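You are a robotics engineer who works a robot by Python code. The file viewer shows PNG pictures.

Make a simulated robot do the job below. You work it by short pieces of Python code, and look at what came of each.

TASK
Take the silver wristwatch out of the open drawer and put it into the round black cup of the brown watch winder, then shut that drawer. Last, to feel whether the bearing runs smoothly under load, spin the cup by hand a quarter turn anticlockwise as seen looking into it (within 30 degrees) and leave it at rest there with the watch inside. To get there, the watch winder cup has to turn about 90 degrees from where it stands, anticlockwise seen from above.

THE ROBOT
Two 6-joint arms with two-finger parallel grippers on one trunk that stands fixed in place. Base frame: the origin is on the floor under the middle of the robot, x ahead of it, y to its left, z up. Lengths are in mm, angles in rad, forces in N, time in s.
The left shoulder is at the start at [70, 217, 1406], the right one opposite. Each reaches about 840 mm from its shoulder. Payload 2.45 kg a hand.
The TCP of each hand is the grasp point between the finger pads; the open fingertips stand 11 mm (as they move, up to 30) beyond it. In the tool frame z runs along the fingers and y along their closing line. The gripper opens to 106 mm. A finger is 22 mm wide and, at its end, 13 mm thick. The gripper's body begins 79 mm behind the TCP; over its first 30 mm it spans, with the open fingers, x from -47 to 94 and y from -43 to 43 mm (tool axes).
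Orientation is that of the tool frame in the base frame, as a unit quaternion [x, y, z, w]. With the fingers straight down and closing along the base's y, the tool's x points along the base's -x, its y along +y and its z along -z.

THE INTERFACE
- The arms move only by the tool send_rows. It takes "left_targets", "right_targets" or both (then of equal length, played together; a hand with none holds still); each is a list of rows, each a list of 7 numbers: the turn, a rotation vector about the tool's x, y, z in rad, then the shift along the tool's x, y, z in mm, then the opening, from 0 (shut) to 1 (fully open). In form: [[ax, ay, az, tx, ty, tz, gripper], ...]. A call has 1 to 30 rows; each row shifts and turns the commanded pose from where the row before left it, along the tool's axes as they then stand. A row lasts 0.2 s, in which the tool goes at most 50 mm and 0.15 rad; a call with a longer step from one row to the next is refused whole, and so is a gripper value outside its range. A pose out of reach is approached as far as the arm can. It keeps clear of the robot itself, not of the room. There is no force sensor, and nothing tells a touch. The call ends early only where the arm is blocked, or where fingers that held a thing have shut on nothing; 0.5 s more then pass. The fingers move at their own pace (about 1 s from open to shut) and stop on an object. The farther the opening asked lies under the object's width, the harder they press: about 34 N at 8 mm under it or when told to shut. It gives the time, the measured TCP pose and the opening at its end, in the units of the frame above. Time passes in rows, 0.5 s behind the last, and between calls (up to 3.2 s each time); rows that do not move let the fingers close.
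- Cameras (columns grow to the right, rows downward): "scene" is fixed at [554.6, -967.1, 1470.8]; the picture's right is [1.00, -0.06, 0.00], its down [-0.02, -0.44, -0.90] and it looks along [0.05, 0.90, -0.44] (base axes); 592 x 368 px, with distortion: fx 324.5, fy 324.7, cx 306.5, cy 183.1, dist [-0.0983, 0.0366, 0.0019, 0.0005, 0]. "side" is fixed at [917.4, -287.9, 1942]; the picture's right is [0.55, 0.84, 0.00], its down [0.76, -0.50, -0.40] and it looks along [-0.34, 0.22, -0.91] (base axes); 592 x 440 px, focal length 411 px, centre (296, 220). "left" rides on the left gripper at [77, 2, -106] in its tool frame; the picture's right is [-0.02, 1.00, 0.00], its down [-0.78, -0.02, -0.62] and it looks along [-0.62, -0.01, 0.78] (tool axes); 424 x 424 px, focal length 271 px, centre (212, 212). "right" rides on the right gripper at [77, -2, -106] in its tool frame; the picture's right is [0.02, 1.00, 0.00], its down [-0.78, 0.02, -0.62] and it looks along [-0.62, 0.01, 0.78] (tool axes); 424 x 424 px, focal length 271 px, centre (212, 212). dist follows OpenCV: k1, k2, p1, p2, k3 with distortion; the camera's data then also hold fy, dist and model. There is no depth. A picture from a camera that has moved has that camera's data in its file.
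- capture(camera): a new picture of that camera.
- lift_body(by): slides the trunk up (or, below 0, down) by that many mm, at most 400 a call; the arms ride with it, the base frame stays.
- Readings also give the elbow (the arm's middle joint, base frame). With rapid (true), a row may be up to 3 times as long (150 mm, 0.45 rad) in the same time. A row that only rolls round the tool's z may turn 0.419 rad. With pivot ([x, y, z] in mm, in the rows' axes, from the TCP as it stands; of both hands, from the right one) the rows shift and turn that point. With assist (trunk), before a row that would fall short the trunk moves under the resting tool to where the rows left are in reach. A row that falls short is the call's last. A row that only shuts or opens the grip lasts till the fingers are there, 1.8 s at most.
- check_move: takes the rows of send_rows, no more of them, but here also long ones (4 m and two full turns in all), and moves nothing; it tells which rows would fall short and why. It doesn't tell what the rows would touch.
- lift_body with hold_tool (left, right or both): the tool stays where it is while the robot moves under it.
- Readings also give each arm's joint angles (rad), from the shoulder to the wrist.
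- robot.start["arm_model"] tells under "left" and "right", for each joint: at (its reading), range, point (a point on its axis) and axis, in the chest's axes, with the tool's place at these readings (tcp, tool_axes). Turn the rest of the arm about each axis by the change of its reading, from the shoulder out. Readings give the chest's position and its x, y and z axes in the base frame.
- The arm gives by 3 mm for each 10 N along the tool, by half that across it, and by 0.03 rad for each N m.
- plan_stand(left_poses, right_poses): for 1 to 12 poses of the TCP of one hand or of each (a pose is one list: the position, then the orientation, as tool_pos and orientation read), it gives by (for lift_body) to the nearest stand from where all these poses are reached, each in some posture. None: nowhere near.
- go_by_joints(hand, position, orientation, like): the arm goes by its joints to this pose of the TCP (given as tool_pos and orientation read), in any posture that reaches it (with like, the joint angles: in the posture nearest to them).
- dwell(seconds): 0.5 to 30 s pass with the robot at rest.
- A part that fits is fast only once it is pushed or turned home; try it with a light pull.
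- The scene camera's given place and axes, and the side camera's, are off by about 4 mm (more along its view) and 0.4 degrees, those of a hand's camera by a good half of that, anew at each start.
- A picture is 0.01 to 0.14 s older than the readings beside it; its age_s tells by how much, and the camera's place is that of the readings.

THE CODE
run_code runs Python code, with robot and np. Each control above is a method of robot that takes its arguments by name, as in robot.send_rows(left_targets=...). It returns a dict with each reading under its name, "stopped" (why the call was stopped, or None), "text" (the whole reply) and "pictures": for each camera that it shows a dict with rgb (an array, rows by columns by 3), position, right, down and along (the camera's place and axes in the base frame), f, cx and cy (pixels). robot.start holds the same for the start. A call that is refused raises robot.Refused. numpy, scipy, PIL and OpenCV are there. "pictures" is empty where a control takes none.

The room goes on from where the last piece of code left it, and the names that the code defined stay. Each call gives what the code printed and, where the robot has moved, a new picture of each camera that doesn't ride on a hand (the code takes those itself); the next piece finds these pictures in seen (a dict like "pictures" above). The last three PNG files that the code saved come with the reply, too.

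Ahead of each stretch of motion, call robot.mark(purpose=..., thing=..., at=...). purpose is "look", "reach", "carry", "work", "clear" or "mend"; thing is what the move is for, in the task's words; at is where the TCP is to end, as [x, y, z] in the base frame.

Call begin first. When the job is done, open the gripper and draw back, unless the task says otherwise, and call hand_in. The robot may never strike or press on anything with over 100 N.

Request:
begin()

```text
The code runs in /workdir/runs/start0.
clock: 0.0
left_tool_pos: [642.6, 216.2, 1129.3]
left_orientation: [0.001, 1.0, 0.0, -0.001]
left_finger_gap: 106.2
left_joint angles: [0.937, 0.0, 0.0, 1.021, 0.0, -1.957, 0.0]
left_elbow: [326.4, 215.1, 1252.7]
right_tool_pos: [384.2, -325.1, 1392.7]
right_orientation: [0.0, 1.0, 0.0, 0.0]
right_finger_gap: 106.0
right_joint angles: [0.138, 2.552, 0.0, 1.988, 2.543, -1.36, 0.232]
right_elbow: [64.1, -380.8, 1653.7]
trunk travel left (down, up): [-879.0, 61.0]
chest position: [4.9, -2.0, 1406.8]
chest axes: [[1.0, -0.0002, -0.003], [0.0002, 1.0, 0.0006], [0.003, -0.0006, 1.0]]
at 0 s; pictures: scene, side
```

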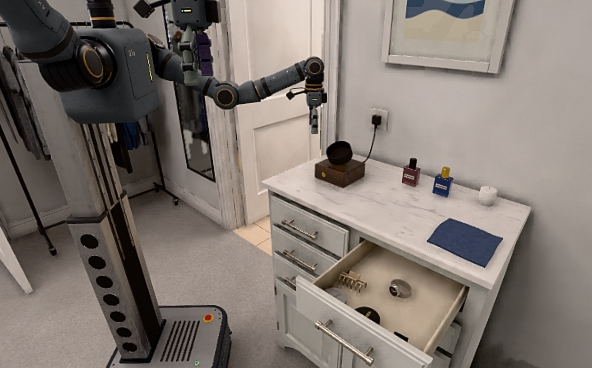

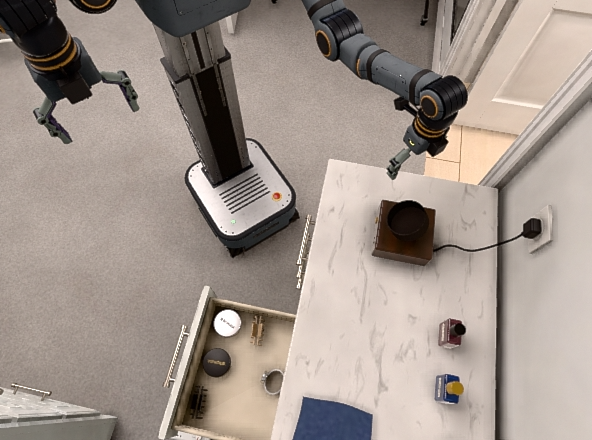

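```python
import numpy as np, cv2
from PIL import Image
print(robot.start.keys())
print(robot.start['text'])
print(robot.start['arm_model'])
P={}
for c in ['scene','side','left','right']:
    r=robot.capture(camera=c)
    P[c]=r['pictures'][c]
    print(c,{k:v for k,v in P[c].items() if k!='rgb'})
def up(p,box,s,name):
    im=Image.fromarray(p['rgb']).crop(box)
    im=im.resize((int(im.width*s),int(im.height*s)),Image.LANCZOS); im.save(name)
up(P['scene'],(250,110,550,368),4,'a.png')
up(P['side'],(150,150,560,440),3,'b.png')
Image.fromarray(np.hstack([P['left']['rgb'],P['right']['rgb']])).resize((1696,848),Image.LANCZOS).save('c.png')
```

```text
dict_keys(['stopped', 'text', 'clock', 'left_tool_pos', 'left_orientation', 'left_finger_gap', 'left_joint angles', 'left_elbow', 'right_tool_pos', 'right_orientation', 'right_finger_gap', 'right_joint angles', 'right_elbow', 'trunk travel left (down, up)', 'chest position', 'chest axes', 'pictures', 'arm_model'])
clock: 0.0
left_tool_pos: [642.6, 216.2, 1129.3]
left_orientation: [0.001, 1.0, 0.0, -0.001]
left_finger_gap: 106.2
left_joint angles: [0.937, 0.0, 0.0, 1.021, 0.0, -1.957, 0.0]
left_elbow: [326.4, 215.1, 1252.7]
right_tool_pos: [384.2, -325.1, 1392.7]
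right_orientation: [0.0, 1.0, 0.0, 0.0]
right_finger_gap: 106.0
right_joint angles: [0.138, 2.552, 0.0, 1.988, 2.543, -1.36, 0.232]
right_elbow: [64.1, -380.8, 1653.7]
trunk travel left (down, up): [-879.0, 61.0]
chest position: [4.9, -2.0, 1406.8]
chest axes: [[1.0, -0.0002, -0.003], [0.0002, 1.0, 0.0006], [0.003, -0.0006, 1.0]]
{'left': {'at': [0.93759, 0.00017, 0.0, 1.02084, 0.00035, -1.95651, 0.00035], 'range': [[-1.15192, 2.96706], [-0.40143, 2.56563], [0.0, 0.0], [0.03491, 2.51327], [-2.86234, 2.86234], [-2.00713, 0.95993], [-3.00197, 3.00197]], 'point': [[65.7, 148.5, 0.6], [65.7, 217.6, 0.5], [137.9, 217.5, -52.1], [323.6, 217.5, -150.9], [430.3, 217.6, -139.0], [633.0, 217.6, -55.5], [633.3, 217.6, -110.5]], 'axis': [[0.0, -1.0, 0.0006], [0.5892, 0.0005, 0.808], [0.0, 0.0, 0.0], [0.0002, -1.0, 0.0005], [-0.9246, -0.0004, -0.3808], [0.0, -1.0, 0.0008], [-0.005, 0.0008, 1.0]], 'slides': [False, False, False, False, False, False, False], 'tcp': [634.1, 217.5, -272.5], 'tool_axes': [[-1.0, -0.0003, -0.005], [-0.0003, 1.0, -0.0008], [0.005, -0.0008, -1.0]]}, 'right': {'at': [0.13788, 2.55132, 0.0, 1.9888, 2.54225, -1.35909, 0.23265], 'range': [[-1.15192, 2.96706], [-0.40143, 2.56563], [0.0, 0.0], [0.03491, 2.51327], [-2.86234, 2.86234], [-2.00713, 0.95993], [-3.00197, 3.00197]], 'point': [[65.7, -146.8, 0.7], [65.7, -215.8, 0.8], [55.3, -265.4, 74.2], [60.3, -381.3, 249.8], [167.3, -373.0, 252.5], [376.0, -323.5, 207.4], [376.3, -323.6, 152.4]], 'axis': [[0.0, -1.0, 0.0006], [-0.9901, -0.0001, -0.1404], [0.0, 0.0, 0.0], [-0.0781, 0.8311, 0.5506], [0.9522, 0.2258, -0.2058], [0.2311, -0.9729, 0.0018], [0.0047, -0.0008, -1.0]], 'slides': [False, False, False, False, False, False, False], 'tcp': [377.1, -323.7, -9.6], 'tool_axes': [[-1.0, -0.0006, -0.0047], [-0.0006, 1.0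, -0.0008], [0.0047, -0.0008, -1.0]]}}
scene {'position': array([ 554.6, -967.1, 1470.8]), 'right': array([ 0.9985, -0.055 ,  0.    ]), 'down': array([-0.0243, -0.4406, -0.8974]), 'along': array([ 0.0493,  0.896 , -0.4413]), 'f': 324.5, 'cx': 306.5, 'cy': 183.1, 'fy': 324.7, 'dist': array([-0.0983,  0.0366,  0.0019,  0.0005,  0.    ]), 'model': 'radial', 'age_s': 0.081}
side {'position': array([ 917.4, -287.9, 1942. ]), 'right': array([0.5501, 0.8351, 0.    ]), 'down': array([ 0.7639, -0.5031, -0.4042]), 'along': array([-0.3375,  0.2223, -0.9147]), 'f': 410.6, 'cx': 296.0, 'cy': 220.0, 'age_s': 0.117}
left {'position': array([ 563.1,  218.3, 1234.9]), 'right': array([2.020e-02, 9.998e-01, 7.000e-04]), 'down': array([ 0.7838, -0.0163,  0.6208]), 'along': array([ 0.6206, -0.012 , -0.784 ]), 'f': 271.1, 'cx': 212.0, 'cy': 212.0, 'age_s': 0.022}
right {'position': array([ 308.4, -327.2, 1497.3]), 'right': array([-0.0216,  0.9998,  0.    ]), 'down': array([0.7843, 0.0169, 0.6202]), 'along': array([ 0.62  ,  0.0134, -0.7845]), 'f': 271.1, 'cx': 212.0, 'cy': 212.0, 'age_s': 0.039}
at 0 s; pictures: a.png, b.png, c.png
```

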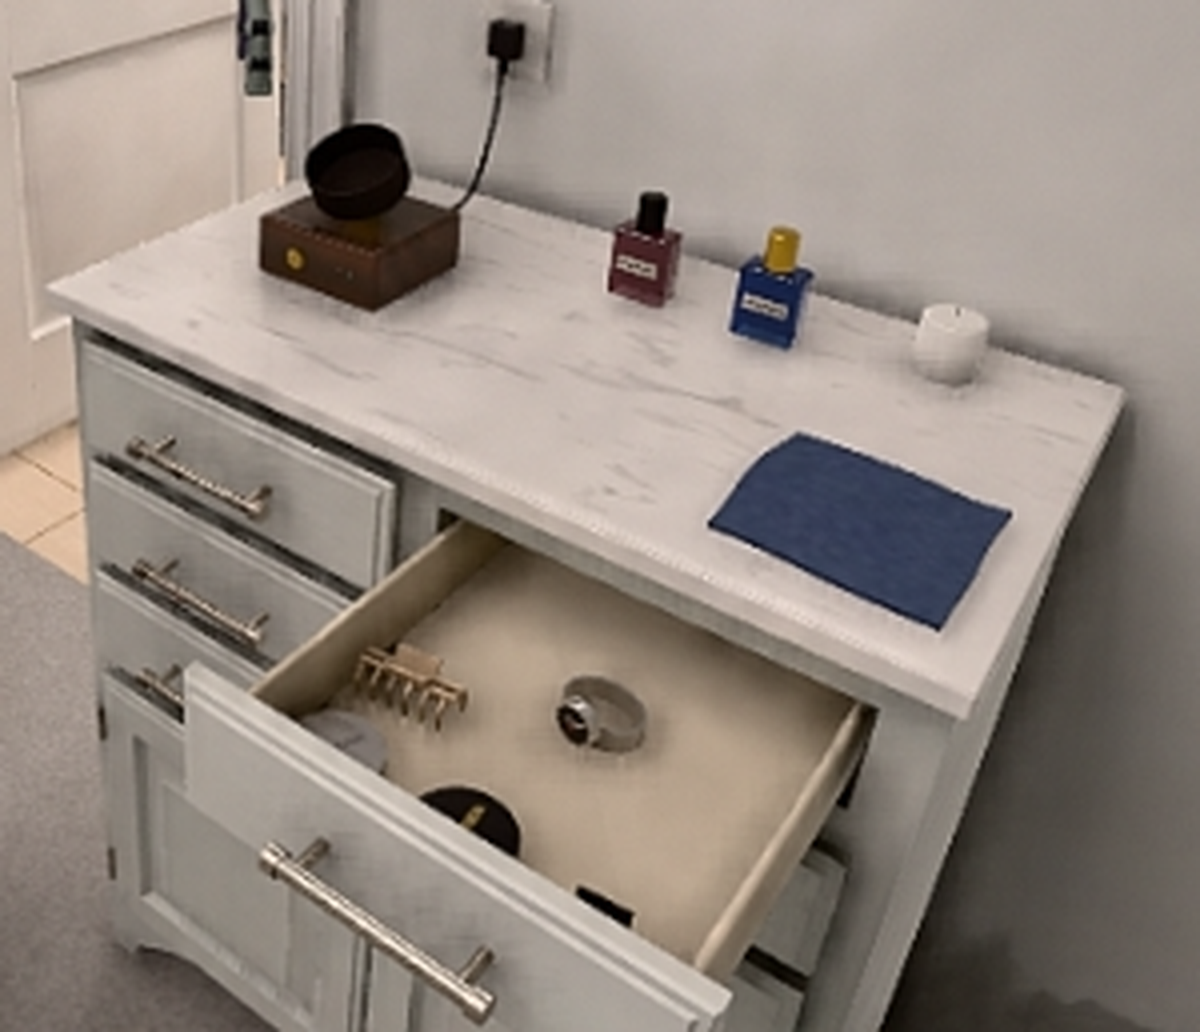

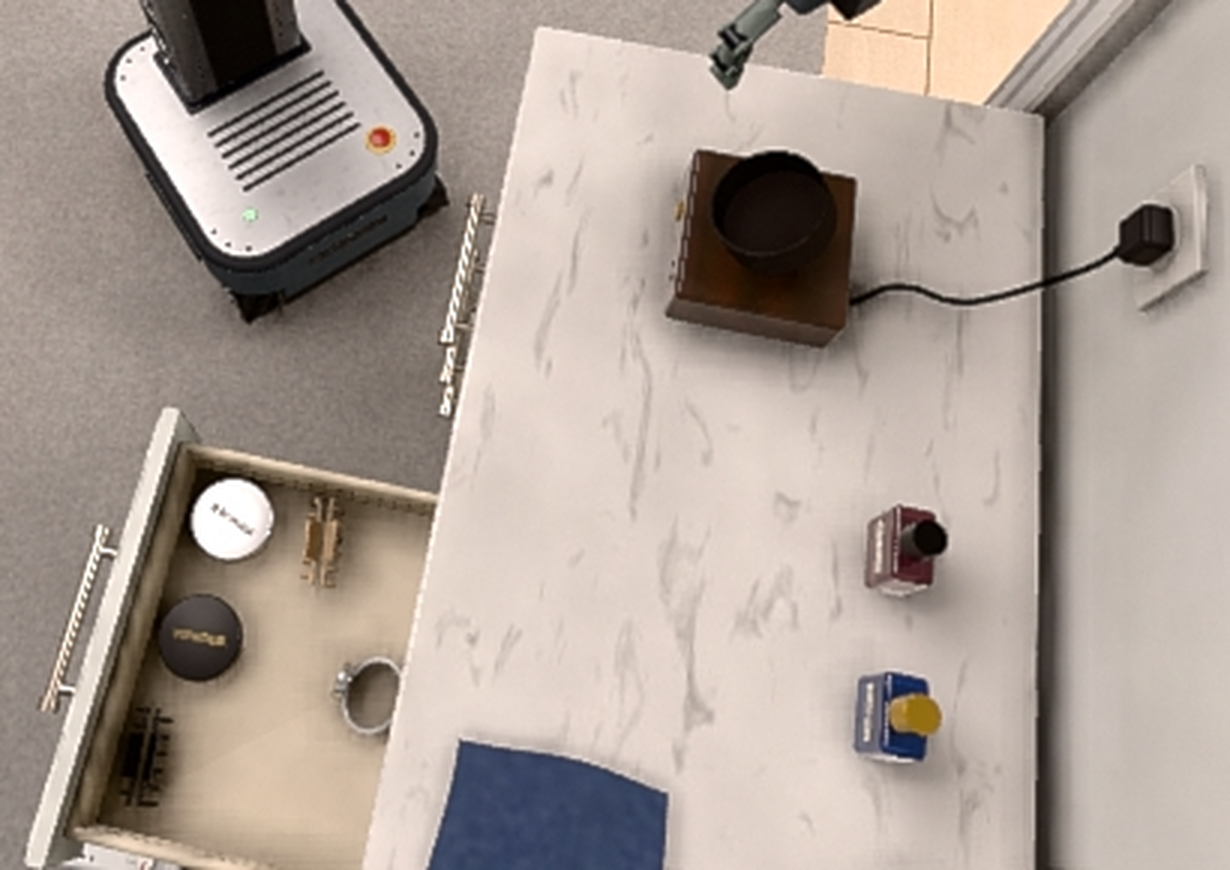

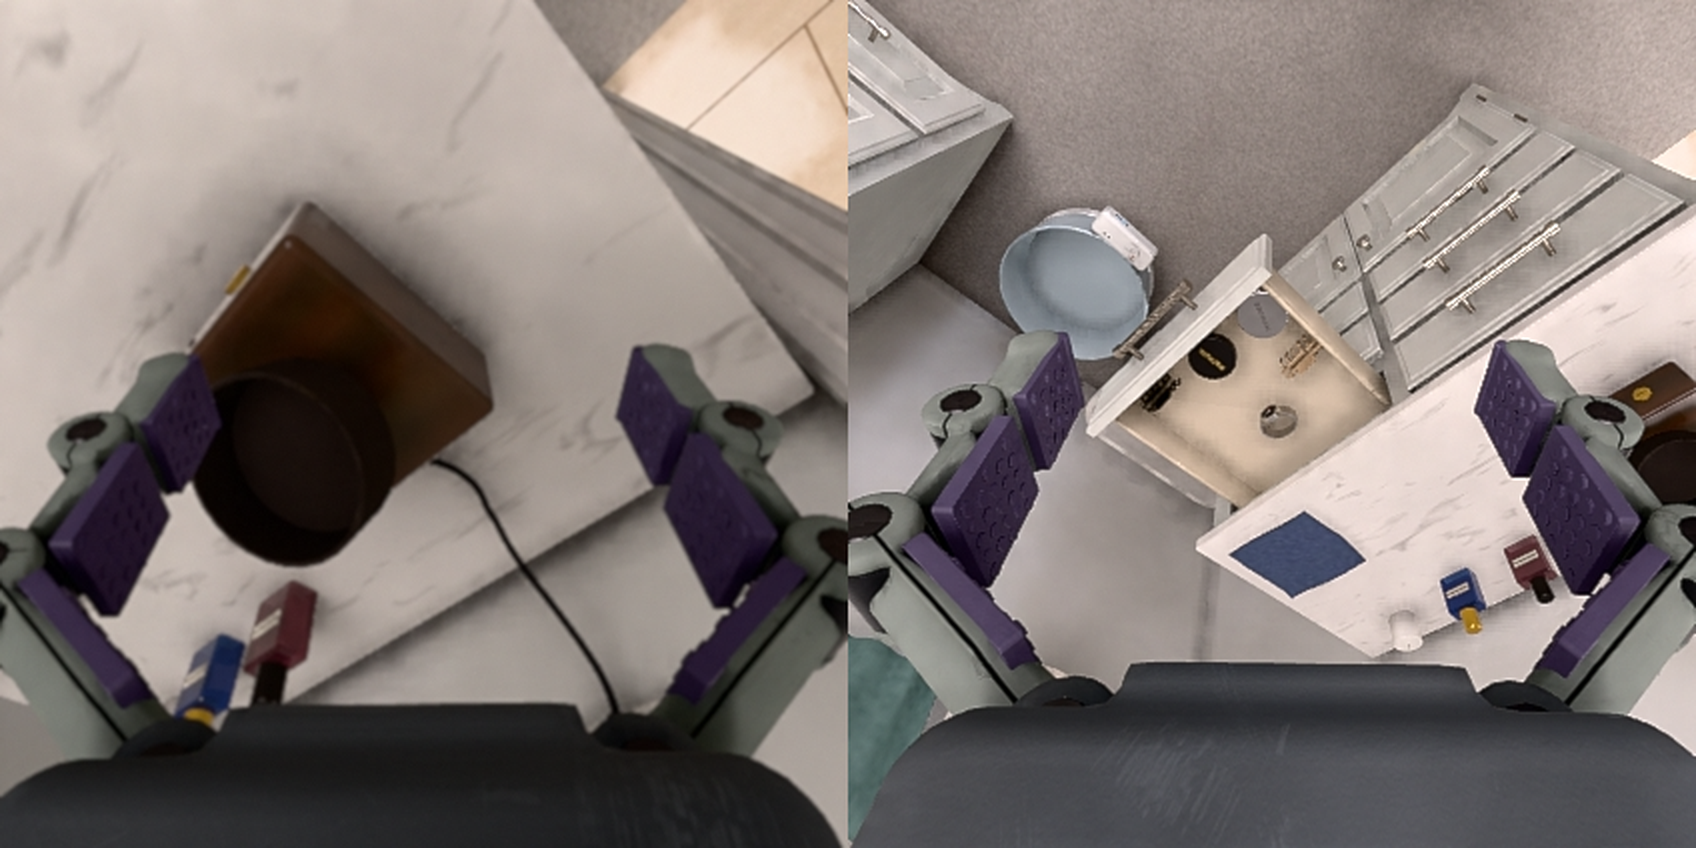

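```python
from scipy.spatial.transform import Rotation as Rot
from scipy.optimize import least_squares
from PIL import ImageDraw
def K(p): return np.array([[p['f'],0,p['cx']],[0,p.get('fy',p['f']),p['cy']],[0,0,1.]])
def Rm(p):
    R=np.array([p['right'],p['down'],p['along']]).astype(float)
    U,_,V=np.linalg.svd(R); return U@V
def ray(p,u,v):
    d=p.get('dist',None)
    xy=cv2.undistortPoints(np.array([[[u,v]]],float),K(p),np.array(d,float) if d is not None else None)[0,0]
    r=Rm(p).T@np.array([xy[0],xy[1],1]); return np.array(p['position'],float), r/np.linalg.norm(r)
def proj(p,X):
    X=np.atleast_2d(np.array(X,float)); Xc=(X-np.array(p['position']))@Rm(p).T
    d=p.get('dist',None)
    uv,_=cv2.projectPoints(Xc,np.zeros(3),np.zeros(3),K(p),np.array(d,float) if d is not None else None)
    return uv[:,0]
def tri(obs):
    A=np.zeros((3,3));b=np.zeros(3)
    for p,u,v in obs:
        o,r=ray(p,u,v);M=np.eye(3)-np.outer(r,r);A+=M;b+=M@o
    X=np.linalg.solve(A,b)
    return X.round(1),[ (proj(p,X)[0]-[u,v]).round(1) for p,u,v in obs]
def onz(p,u,v,z):
    o,r=ray(p,u,v);return o+r*(z-o[2])/r[2]
def zoom(p,box,s,name=None,gamma=1.0,grid=10,pts=None):
    a=p['rgb'][box[1]:box[3],box[0]:box[2]].astype(float)/255
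    a=(a**gamma*255).astype(np.uint8)
    im=Image.fromarray(a).resize((int((box[2]-box[0])*s),int((box[3]-box[1])*s)),Image.BICUBIC)
    d=ImageDraw.Draw(im)
    if grid:
        for u in range(-(-box[0]//grid)*grid,box[2],grid):
            x=(u-box[0]+.5)*s; d.line([(x,0),(x,8)],fill=(0,255,0)); d.text((x+2,8),str(u),fill=(0,255,0))
            for v in range(-(-box[1]//grid)*grid,box[3],grid):
                y=(v-box[1]+.5)*s; d.ellipse([x-1,y-1,x+1,y+1],fill=(0,255,0))
        for v in range(-(-box[1]//grid)*grid,box[3],grid):
            y=(v-box[1]+.5)*s; d.line([(0,y),(8,y)],fill=(0,255,0)); d.text((10,y-4),str(v),fill=(0,255,0))
    if pts is not None:
        for q,col in pts:
            for u,v in proj(p,q):
                x=(u-box[0]+.5)*s;y=(v-box[1]+.5)*s; d.ellipse([x-1.5,y-1.5,x+1.5,y+1.5],fill=col)
    if name: im.save(name)
    return im
def hcat(ims,name):
    W=sum(i.width for i in ims);H=max(i.height for i in ims);o=Image.new('RGB',(W,H));x=0
    for i in ims:o.paste(i,(x,0));x+=i.width
    o.save(name)
hcat([zoom(P['scene'],(305,130,375,195),12,gamma=.5),zoom(P['side'],(365,190,445,275),10,gamma=.5)],'a.png')
zoom(P['left'],(80,90,260,300),5,'b.png',gamma=.45)
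hcat([zoom(P['scene'],(380,268,420,308),14),zoom(P['side'],(252,362,292,402),14),zoom(P['right'],(195,190,235,230),14)],'c.png')
```

```text
at 0 s; pictures: a.png, b.png, c.png
```

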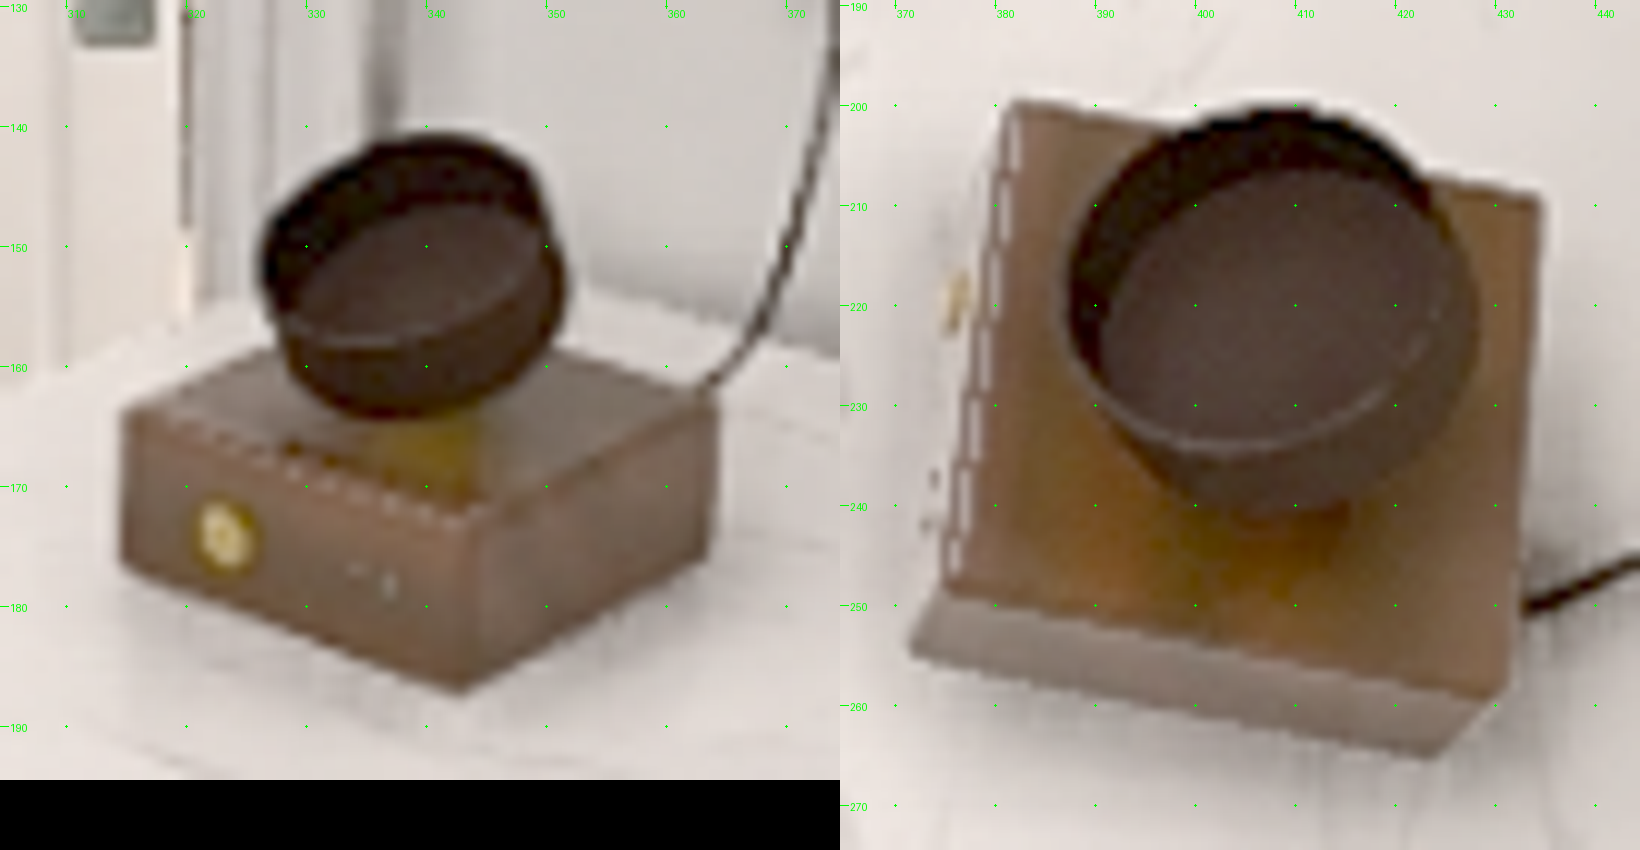

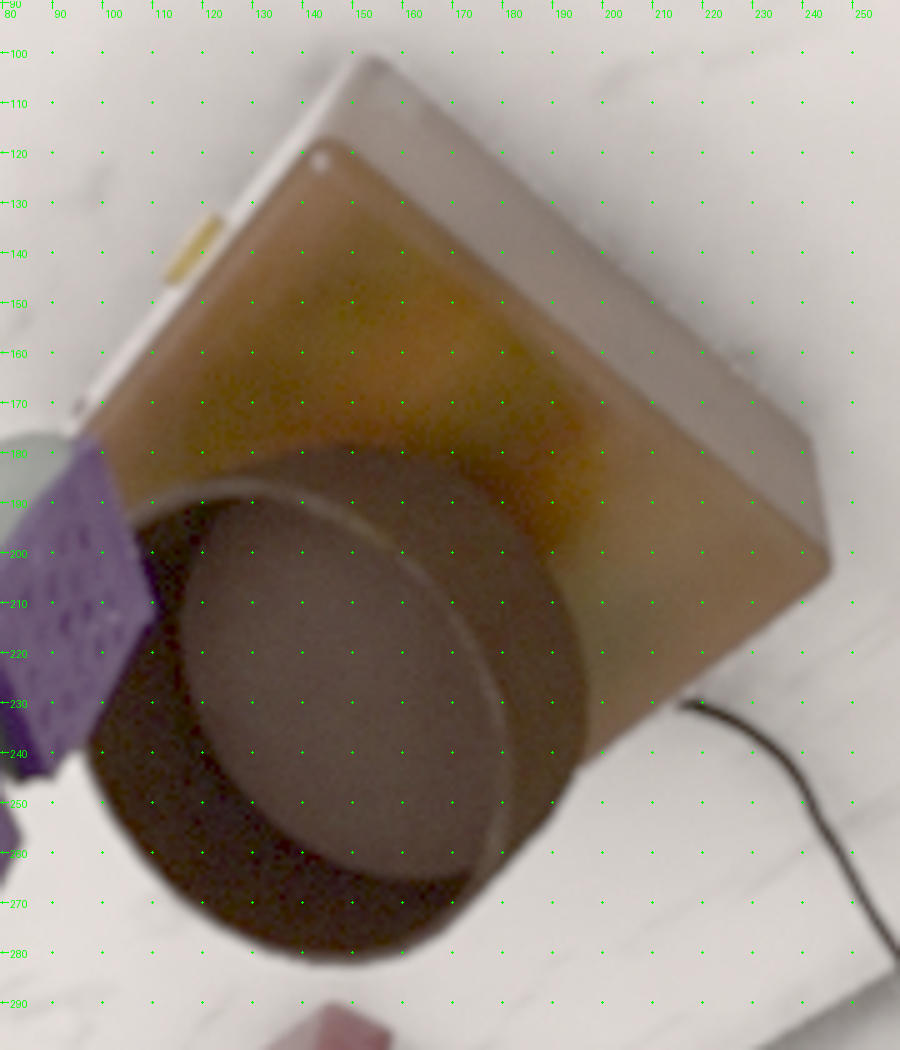

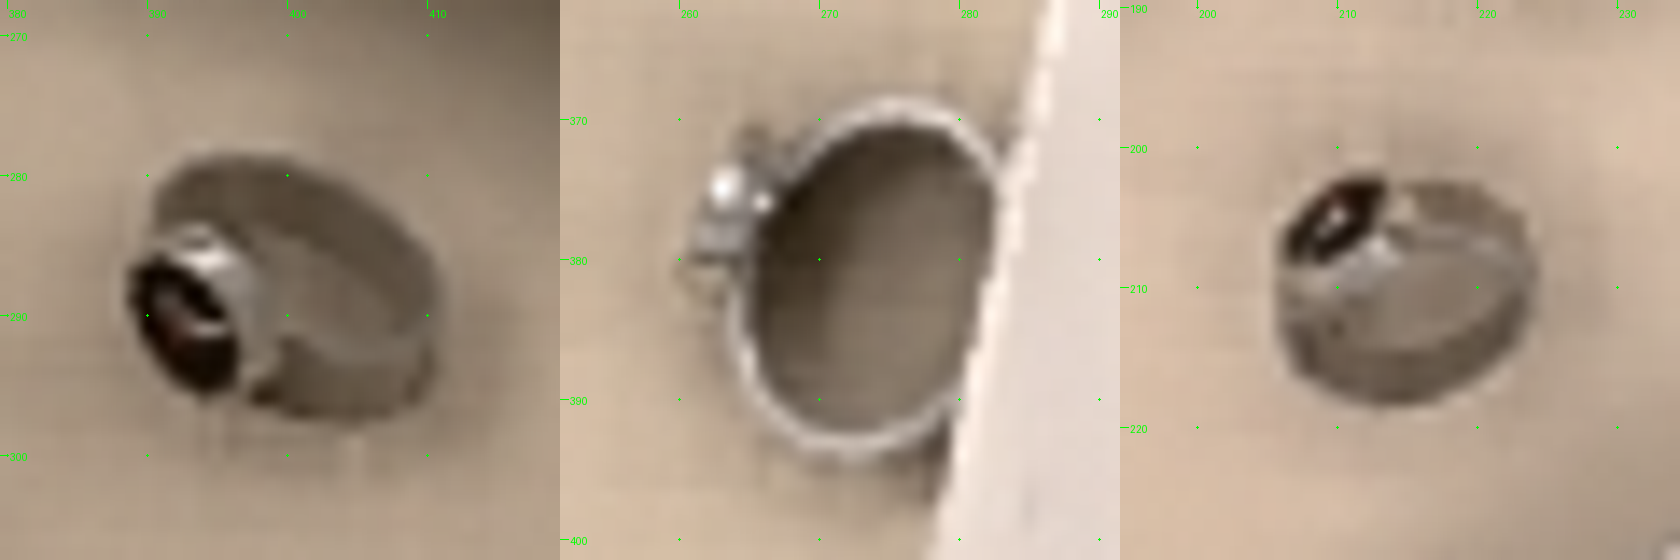

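```python
zoom(P['scene'],(285,225,500,368),7,'a.png')
zoom(P['side'],(150,275,310,440),7,'b.png')
zoom(P['right'],(110,105,300,290),6,'c.png')
```

```text
at 0 s; pictures: a.png, b.png, c.png
```

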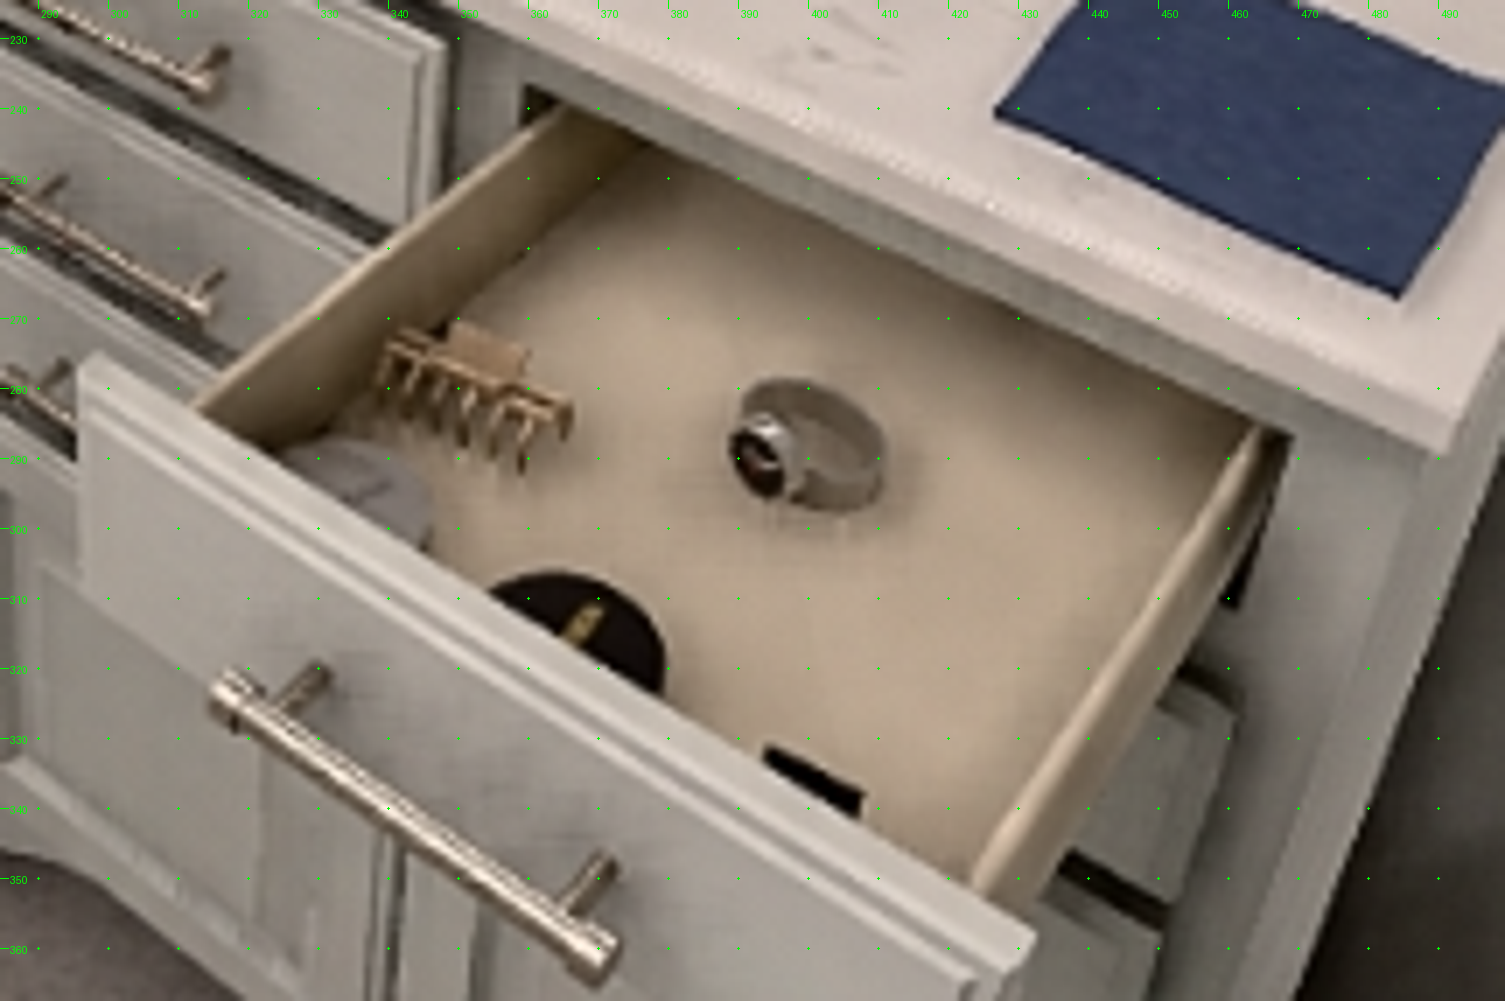

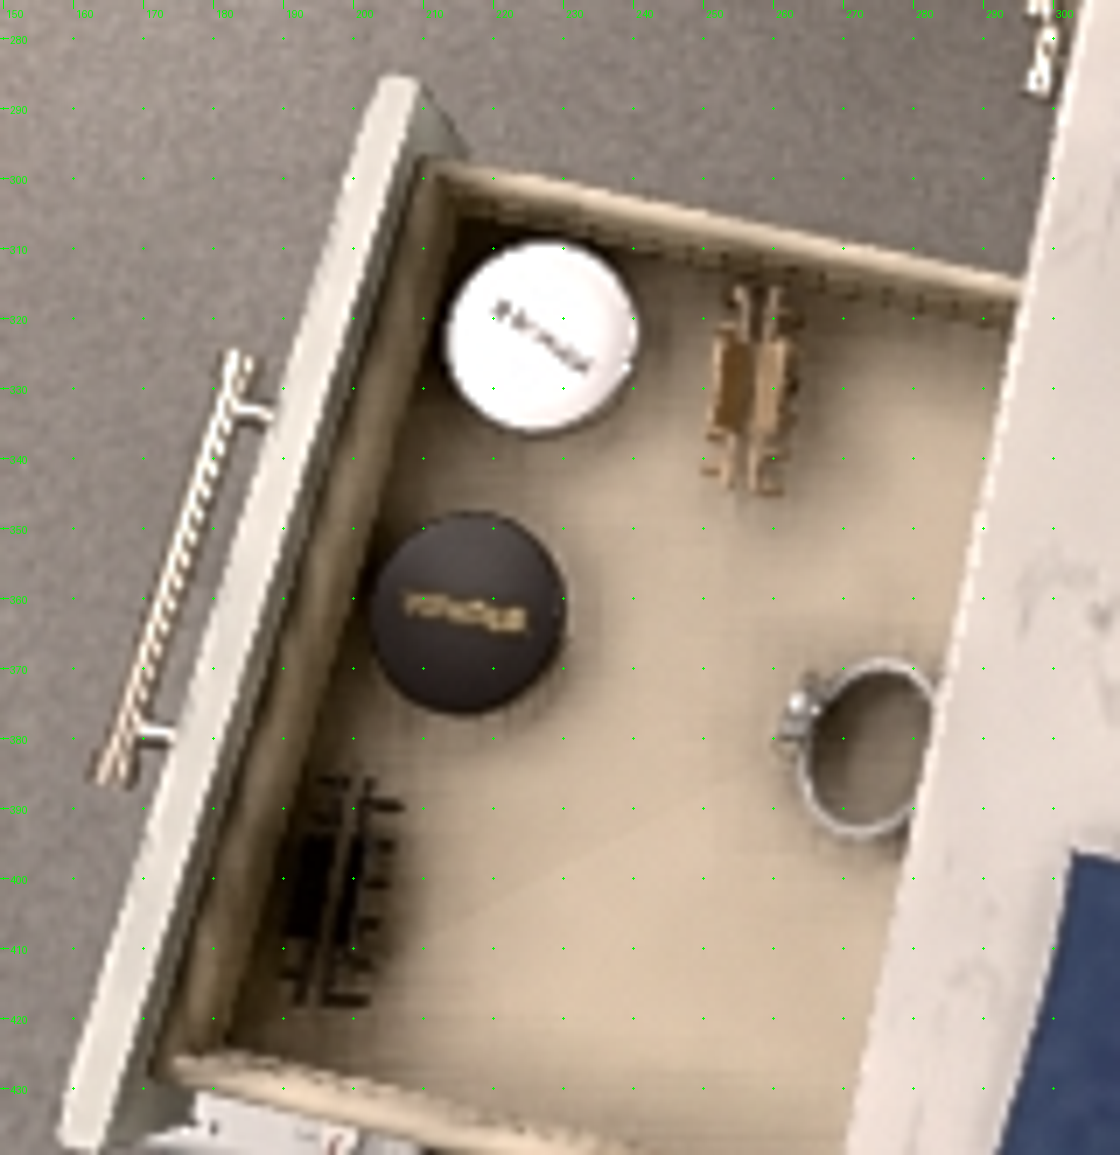

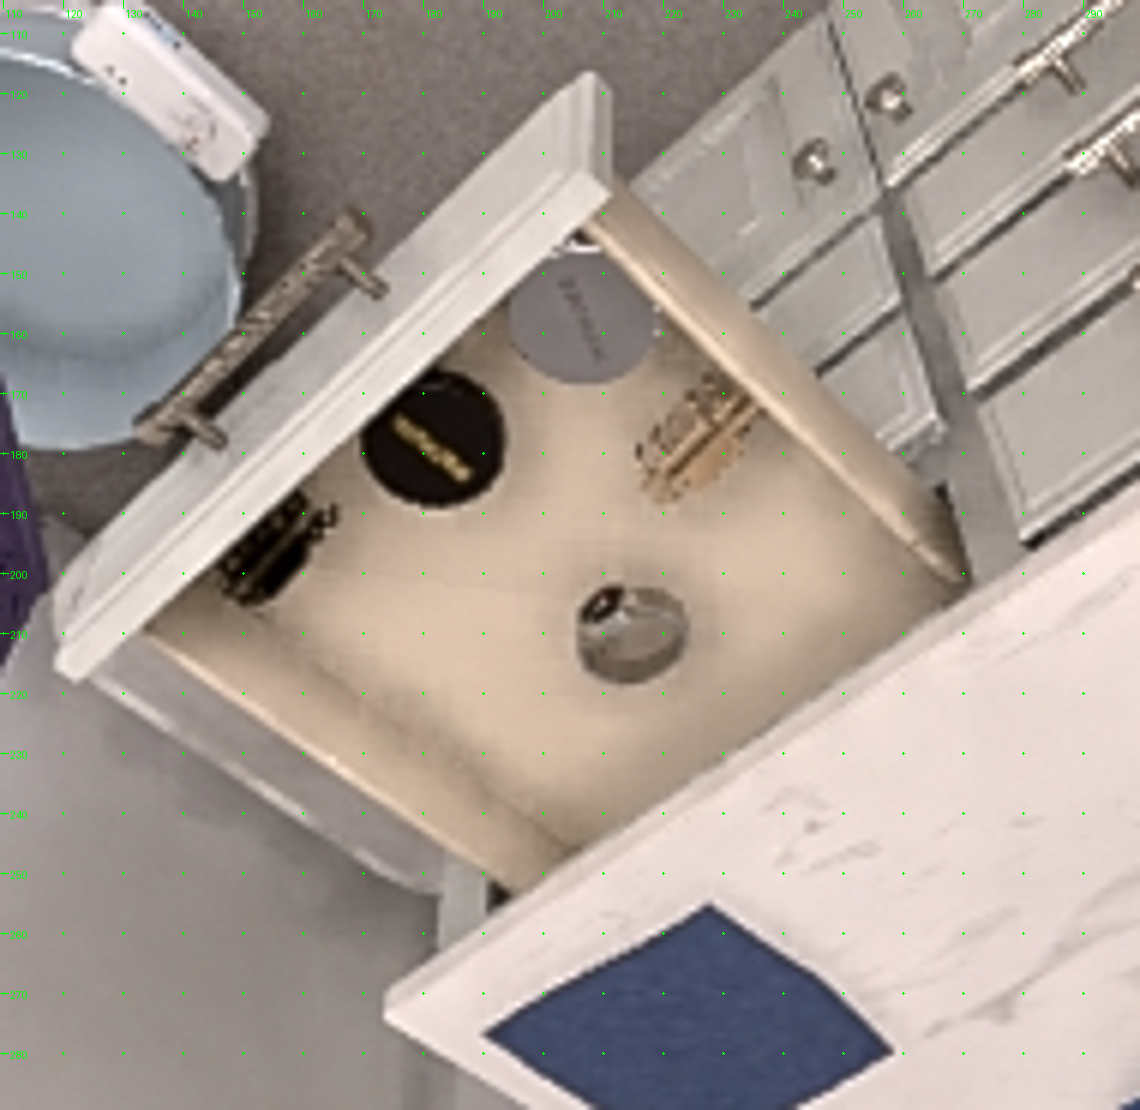

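```python
S,D,L,Rr=P['scene'],P['side'],P['left'],P['right']
pts={
'front top L inner':[(S,298.7,274.5),(D,209,285.7),(Rr,211.3,136.5)],
'front top R inner':[(S,432.3,358),(D,163.3,438.8),(Rr,122,218)],
'handle L end':[(S,316.3,323.5),(D,184,324.7),(Rr,168.8,141.3)],
'handle R end':[(S,370.5,362),(D,165.3,386.5),(Rr,133,177)],
'post L root':[(S,330.3,320.7),(Rr,173,153)],
'post R root':[(S,371.5,348.2),(Rr,146.5,177.7)],
'cloth c':[(S,426.5,240.5),(D,302.7,396),(Rr,227.7,255)],
'counter R front':[(S,492.3,284),(Rr,173.5,274)],
'counter L front':[(S,261.8,181.3),(D,329,158.7)],
'watch crown':[(S,393.7,284.7),(D,263.3,375),(Rr,212.5,207.5)],
'watch center top':[(S,400.5,285.8),(D,274,381.3),(Rr,215,212)],
'dial':[(S,392.7,290.7),(Rr,209.7,205)],
'black tin':[(S,365.5,316),(D,216,362),(Rr,181.5,179)],
'box A top':[(S,314.7,163.7),(D,381.5,199.5),(L,144,116.5)],
'box B top':[(S,343.2,173),(D,374.7,248.3)],
'box C top':[(S,364.5,163),(D,431,259.5)],
'box D top':[(D,435,209.3),(L,247,202.5)],
'box A bot':[(S,314.5,176.7),(L,153.5,99.5)],
'box B bot':[(S,343,187.5),(D,371,255)],
'box C bot':[(S,363.5,175.7),(D,424,265.7)],
'button':[(S,323.3,174),(D,375.5,220),(L,117,138.5)],
}
T={}
for k,o in pts.items():
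    T[k],e=tri(o);print(k,T[k],e)
```

```text
front top L inner [ 564.8 -324.5  892.5] [array([-1.9,  0. ]), array([0.9, 0.7]), array([-0.5,  1.1])]
front top R inner [ 819.2 -580.3  890.4] [array([-2.2,  0.4]), array([1. , 0.7]), array([-0.7,  0.9])]
handle L end [ 602.8 -433.2  835.8] [array([-1.9, -0.3]), array([0.7, 1.1]), array([-0.3,  0.5])]
handle R end [ 711.2 -542.   835.9] [array([-1.2, -0.1]), array([0.2, 0.7]), array([-0.1,  0.3])]
post L root [ 640.  -424.   829.1] [array([-0.9,  0.6]), array([0.3, 1. ])]
post R root [ 721.8 -505.4  826.8] [array([-1.5,  1.1]), array([0.5, 1.4])]
cloth c [ 918.2 -268.1  939.8] [array([-1.8,  0.9]), array([0.9, 0.4]), array([-0.5,  1.3])]
counter R front [1019.  -436.7  931.9] [array([-0.9,  0.9]), array([0.1, 0.9])]
counter L front [443.8 138.2 940.5] [array([-0.8, -0.4]), array([0.4, 1.2])]
watch crown [ 822.8 -318.9  832.8] [array([-2.4,  1. ]), array([ 1.9, -0.3]), array([-1.4,  1.7])]
watch center top [ 849.4 -307.6  817.8] [array([-1.7,  0.5]), array([0.9, 0.4]), array([-0.5,  1. ])]
dial [ 825.1 -322.4  814. ] [array([-1.1,  0.9]), array([0.3, 1.2])]
black tin [ 727.5 -408.1  820.8] [array([-2.1,  0.6]), array([0.9, 0.4]), array([-0.4,  1.3])]
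box A top [644.3 156.8 998. ] [array([-0.8, -0. ]), array([0.6, 0.7]), array([-0.6,  1.1])]
box B top [ 739.1   58.6 1001.9] [array([-0.2, -0.1]), array([0.1, 0.3])]
box C top [836.1 155.9 997.4] [array([-0.3, -0.1]), array([0.1, 0.5])]
box D top [738.6 253.1 997.8] [array([-0.1,  0. ]), array([0.1, 0.1])]
box A bot [645.9 156.5 943.6] [array([-0.3,  0.1]), array([0.2, 1.4])]
box B bot [739.5  59.6 945.2] [array([-0.7, -0.3]), array([0.3, 1. ])]
box C bot [835.1 154.4 945.2] [array([-0.5, -0.2]), array([0.2, 0.8])]
button [674.3 119.1 972. ] [array([-0.6, -0.1]), array([0.4, 0.6]), array([-0.3,  0.5])]
at 0 s; pictures: none, as the robot has not moved
```

```python
A_=np.array([1,1,0])/2**.5; B_=np.array([1,-1,0])/2**.5; Z_=np.array([0,0,1.])
def abz(X): X=np.array(X,float); return np.stack([X@A_,X@B_,X@Z_],-1)
def W(a,b,z): return a*A_+b*B_+z*Z_
for k in T: print(k,abz(T[k]).round(1))
def circ(c,n,r,N=360):
    n=n/np.linalg.norm(n);e1=np.cross(n,A_);e1/=np.linalg.norm(e1);e2=np.cross(n,e1)
    t=np.linspace(0,2*np.pi,N,endpoint=False)[:,None]
    return c+r*(np.cos(t)*e1+np.sin(t)*e2)
def zp(box,s,l,off=0): return [((x-off)/s+box[0]-.5,y/s+box[1]-.5) for x,y in l]
Lb=(80,90);Sb=(305,130);Db=(365,190)
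obs=[(L,'rimo',zp(Lb,5,[(88,765),(115,825),(170,895),(240,942),(330,966),(400,953),(450,918),(511,780),(500,690),(455,593),(390,530),(310,490),(230,477),(160,495)])),
(L,'boto',zp(Lb,5,[(587,720),(575,640),(540,560),(480,490),(410,453),(330,442)])),
(L,'floor',zp(Lb,5,[(200,540),(182,620),(195,700),(240,785),(310,845),(390,875),(450,878)])),
(D,'rimo',zp(Db,10,[(1063,290),(1085,210),(1140,148),(1210,115),(1290,103),(1360,122),(1420,175),(1085,385),(1150,440),(1230,454),(1320,433),(1390,390)],840)),
(D,'boto',zp(Db,10,[(1480,320),(1460,400),(1400,468),(1330,505),(1260,514)],840)),
(D,'floor',zp(Db,10,[(1100,350),(1120,280),(1170,215),(1240,178),(1310,168),(1380,185)],840)),
(S,'rimo',zp(Sb,12,[(257,262),(275,210),(330,165),(390,138),(450,131),(500,148),(530,175),(350,347),(440,328),(500,290)])),
(S,'boto',zp(Sb,12,[(568,290),(550,340),(500,388),(440,413),(380,420),(320,405)])),
(S,'floor',zp(Sb,12,[(295,300),(330,255),(390,217),(450,203),(500,210)])),
]
def cupax(t,az): return np.array([np.sin(t)*np.cos(az),np.sin(t)*np.sin(az),np.cos(t)])
def cupcirc(x,N=720):
    c=x[:3];n=cupax(x[3],x[4]);R,H,Hi=x[5:8]
    return {'rimo':circ(c,n,R,N),'boto':circ(c-H*n,n,R,N),'floor':circ(c-Hi*n,n,R-2.5,N)}
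def sd(uv,q):
    i=np.argmin(((uv-q)**2).sum(1));t=uv[(i+1)%len(uv)]-uv[i-1];t/=np.linalg.norm(t);d=q-uv[i];return t[0]*d[1]-t[1]*d[0]
def res(x):
    C=cupcirc(x);r=[]
    for p,k,l in obs:
        j=0 if p is L else 1 if p is D else 2
        uv=proj(p,C[k])+x[8+2*j:10+2*j]
        r+=[sd(uv,np.array(q))/.4 for q in l]
    r+=list(x[8:14]/np.array([2,2,3,3,2.5,2.5]))
    return r
f=least_squares(res,[730,145,1070,.4,-2.36,45,35,30,0,0,0,0,0,0],diff_step=None,x_scale=[1,1,1,.01,.01,1,1,1,1,1,1,1,1,1])
print(f.x.round(3),np.degrees(f.x[3:5]),np.std(f.fun),abz(f.x[:3]))
cupx=f.x.copy()
C=cupcirc(cupx,90);pp=[(C['rimo'],'red'),(C['boto'],'cyan'),(C['floor'],'yellow')]
hcat([zoom(S,(305,130,375,195),8,gamma=.5,pts=pp),zoom(D,(365,190,445,275),7,gamma=.5,pts=pp),zoom(L,(80,160,220,300),4,gamma=.45,pts=pp)],'a.png')
```

```text
front top L inner [169.9 628.8 892.5]
front top R inner [168.9 989.6 890.4]
handle L end [119.9 732.6 835.8]
handle R end [119.6 886.1 835.9]
post L root [152.7 752.4 829.1]
post R root [153.  867.8 826.8]
cloth c [459.7 838.8 939.8]
counter R front [ 411.7 1029.3  931.9]
counter L front [411.5 216.1 940.5]
watch crown [356.3 807.3 832.8]
watch center top [383.1 818.1 817.8]
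dial [355.5 811.4 814. ]
black tin [225.8 803.  820.8]
box A top [566.5 344.7 998. ]
box B top [ 564.1  481.2 1001.9]
box C top [701.4 481.  997.4]
box D top [701.2 343.3 997.8]
box A bot [567.4 346.1 943.6]
box B bot [565.  480.8 945.2]
box C bot [699.7 481.3 945.2]
button [561.  392.6 972. ]
[ 7.28918e+02  1.46815e+02  1.05823e+03  4.99000e-01 -2.38000e+00
  4.63890e+01  3.25020e+01  3.00770e+01 -7.48000e-01 -3.23000e-01
 -6.05000e-01 -6.59000e-01  3.01000e-01  1.58000e-01] [  28.6066657  -136.34018296] 0.8545418927871593 [ 619.23692422  411.60878287 1058.23003627]
at 0 s; pictures: a.png
```

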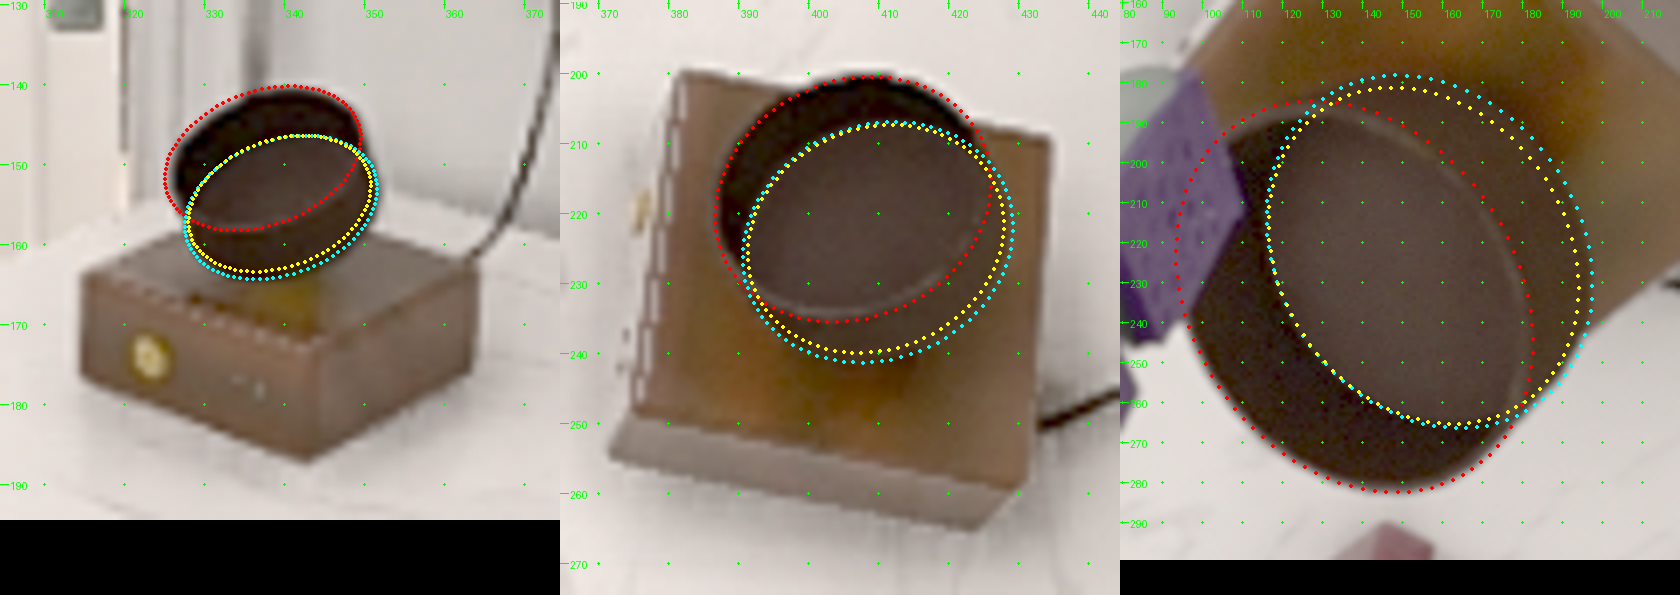

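```python
st=robot.start
def pose(r,h): return np.array(r[h+'_tool_pos'],float),Rot.from_quat(r[h+'_orientation']).as_matrix()
def rect(p,o,e1,e2,r1,r2,s,gamma=1.0,grid=10):
    u=np.arange(r1[0],r1[1],1/s);v=np.arange(r2[0],r2[1],1/s);U,V=np.meshgrid(u,v)
    X=o+U.reshape(-1,1)*e1+V.reshape(-1,1)*e2
    Xc=(X-np.array(p['position']))@Rm(p).T
    x=Xc[:,0]/Xc[:,2];y=Xc[:,1]/Xc[:,2]
    if 'dist' in p:
        k1,k2,p1,p2,k3=p['dist'];r=x*x+y*y;g=1+k1*r+k2*r*r
        x,y=x*g+2*p1*x*y+p2*(r+2*x*x),y*g+p1*(r+2*y*y)+2*p2*x*y
    mx=(x*p['f']+p['cx']).reshape(U.shape).astype(np.float32);my=(y*p.get('fy',p['f'])+p['cy']).reshape(U.shape).astype(np.float32)
    a=cv2.remap(p['rgb'],mx,my,cv2.INTER_CUBIC);a=((a/255.)**gamma*255).astype(np.uint8)
    im=Image.fromarray(a);d=ImageDraw.Draw(im)
    for uu in range(-(-r1[0]//grid)*grid,r1[1],grid):
        d.text(((uu-r1[0])*s+2,2),str(uu),fill=(0,255,0))
        for vv in range(-(-r2[0]//grid)*grid,r2[1],grid):
            x,y=(uu-r1[0])*s,(vv-r2[0])*s;d.ellipse([x-1,y-1,x+1,y+1],fill=(0,255,0))
    for vv in range(-(-r2[0]//grid)*grid,r2[1],grid): d.text((2,(vv-r2[0])*s-4),str(vv),fill=(0,255,0))
    return im
p0,R0=pose(st,'left')
im1=rect(L,p0+11*R0[:,0],R0[:,1],-R0[:,2],(20,100),(-30,80),7,.7)
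im2=rect(L,p0+53*R0[:,1],R0[:,0],-R0[:,2],(-40,40),(-30,80),7,.7)
p1,R1=pose(st,'right')
im3=rect(D,p1,R1[:,1],-R1[:,2],(-110,110),(-30,260),3,.7,20)
im4=rect(S,p0,R0[:,0],-R0[:,2],(-110,160),(-30,260),3,.7,20)
hcat([im1,im2],'a.png');hcat([im3,im4],'b.png')
hcat([rect(p,W(0,0,818),B_,-A_,(770,870),(-430,-330),5.5) for p in (D,S,Rr)],'c.png')

AM=st['arm_model'];CA=np.array(st['chest axes']).T;CP=np.array(st['chest position'])
def fk(h,q,cz=None,full=False):
    m=AM[h];R=np.eye(3);t=np.zeros(3);pts=[]
    for i in range(7):
        ax=np.array(m['axis'][i]);pt=np.array(m['point'][i]);pts.append(R@pt+t)
        if i==2: continue
        Ri=Rot.from_rotvec(ax/np.linalg.norm(ax)*(q[i]-m['at'][i])).as_matrix()
        t=t+R@(pt-Ri@pt);R=R@Ri
    c=CP.copy()
    if cz is not None:c[2]=cz
    p=c+CA@(R@np.array(m['tcp'])+t);Rt=CA@R@np.array(m['tool_axes']).T
    if full: return p,Rt,[c+CA@x for x in pts]
    return p,Rt
IDX=[0,1,3,4,5,6]
def ik(h,p,R,q0,cz=None):
    rg=np.array(AM[h]['range'])[IDX]
    def r(x):
        q=np.zeros(7);q[IDX]=x;pp,RR=fk(h,q,cz)
        return np.r_[pp-p,200*Rot.from_matrix(RR.T@R).as_rotvec()]
    f=least_squares(r,np.clip(np.array(q0)[IDX],rg[:,0]+1e-3,rg[:,1]-1e-3),bounds=(rg[:,0],rg[:,1]),max_nfev=60)
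    q=np.zeros(7);q[IDX]=f.x;return q,np.linalg.norm(f.fun)
print(fk('left',st['left_joint angles'])[0],fk('right',st['right_joint angles'])[0])
for e in [0.035,.1,.2,.3,.4,.5,.6]:
    p,R,pt=fk('right',[1.4,0,0,e,0,0,0],full=True);print(e,np.linalg.norm(pt[5]-pt[1]).round(1),pt[1].round(1))
```

```text
[ 637.97709438  215.50168381 1132.24282453] [ 381.86720504 -325.82045652 1396.19766656]
0.035 620.9 [  70.5 -217.8 1407.2]
0.1 622.1 [  70.5 -217.8 1407.2]
0.2 622.8 [  70.5 -217.8 1407.2]
0.3 621.8 [  70.5 -217.8 1407.2]
0.4 619.4 [  70.5 -217.8 1407.2]
0.5 615.3 [  70.5 -217.8 1407.2]
0.6 609.8 [  70.5 -217.8 1407.2]
at 0 s; pictures: a.png, b.png, c.png
```

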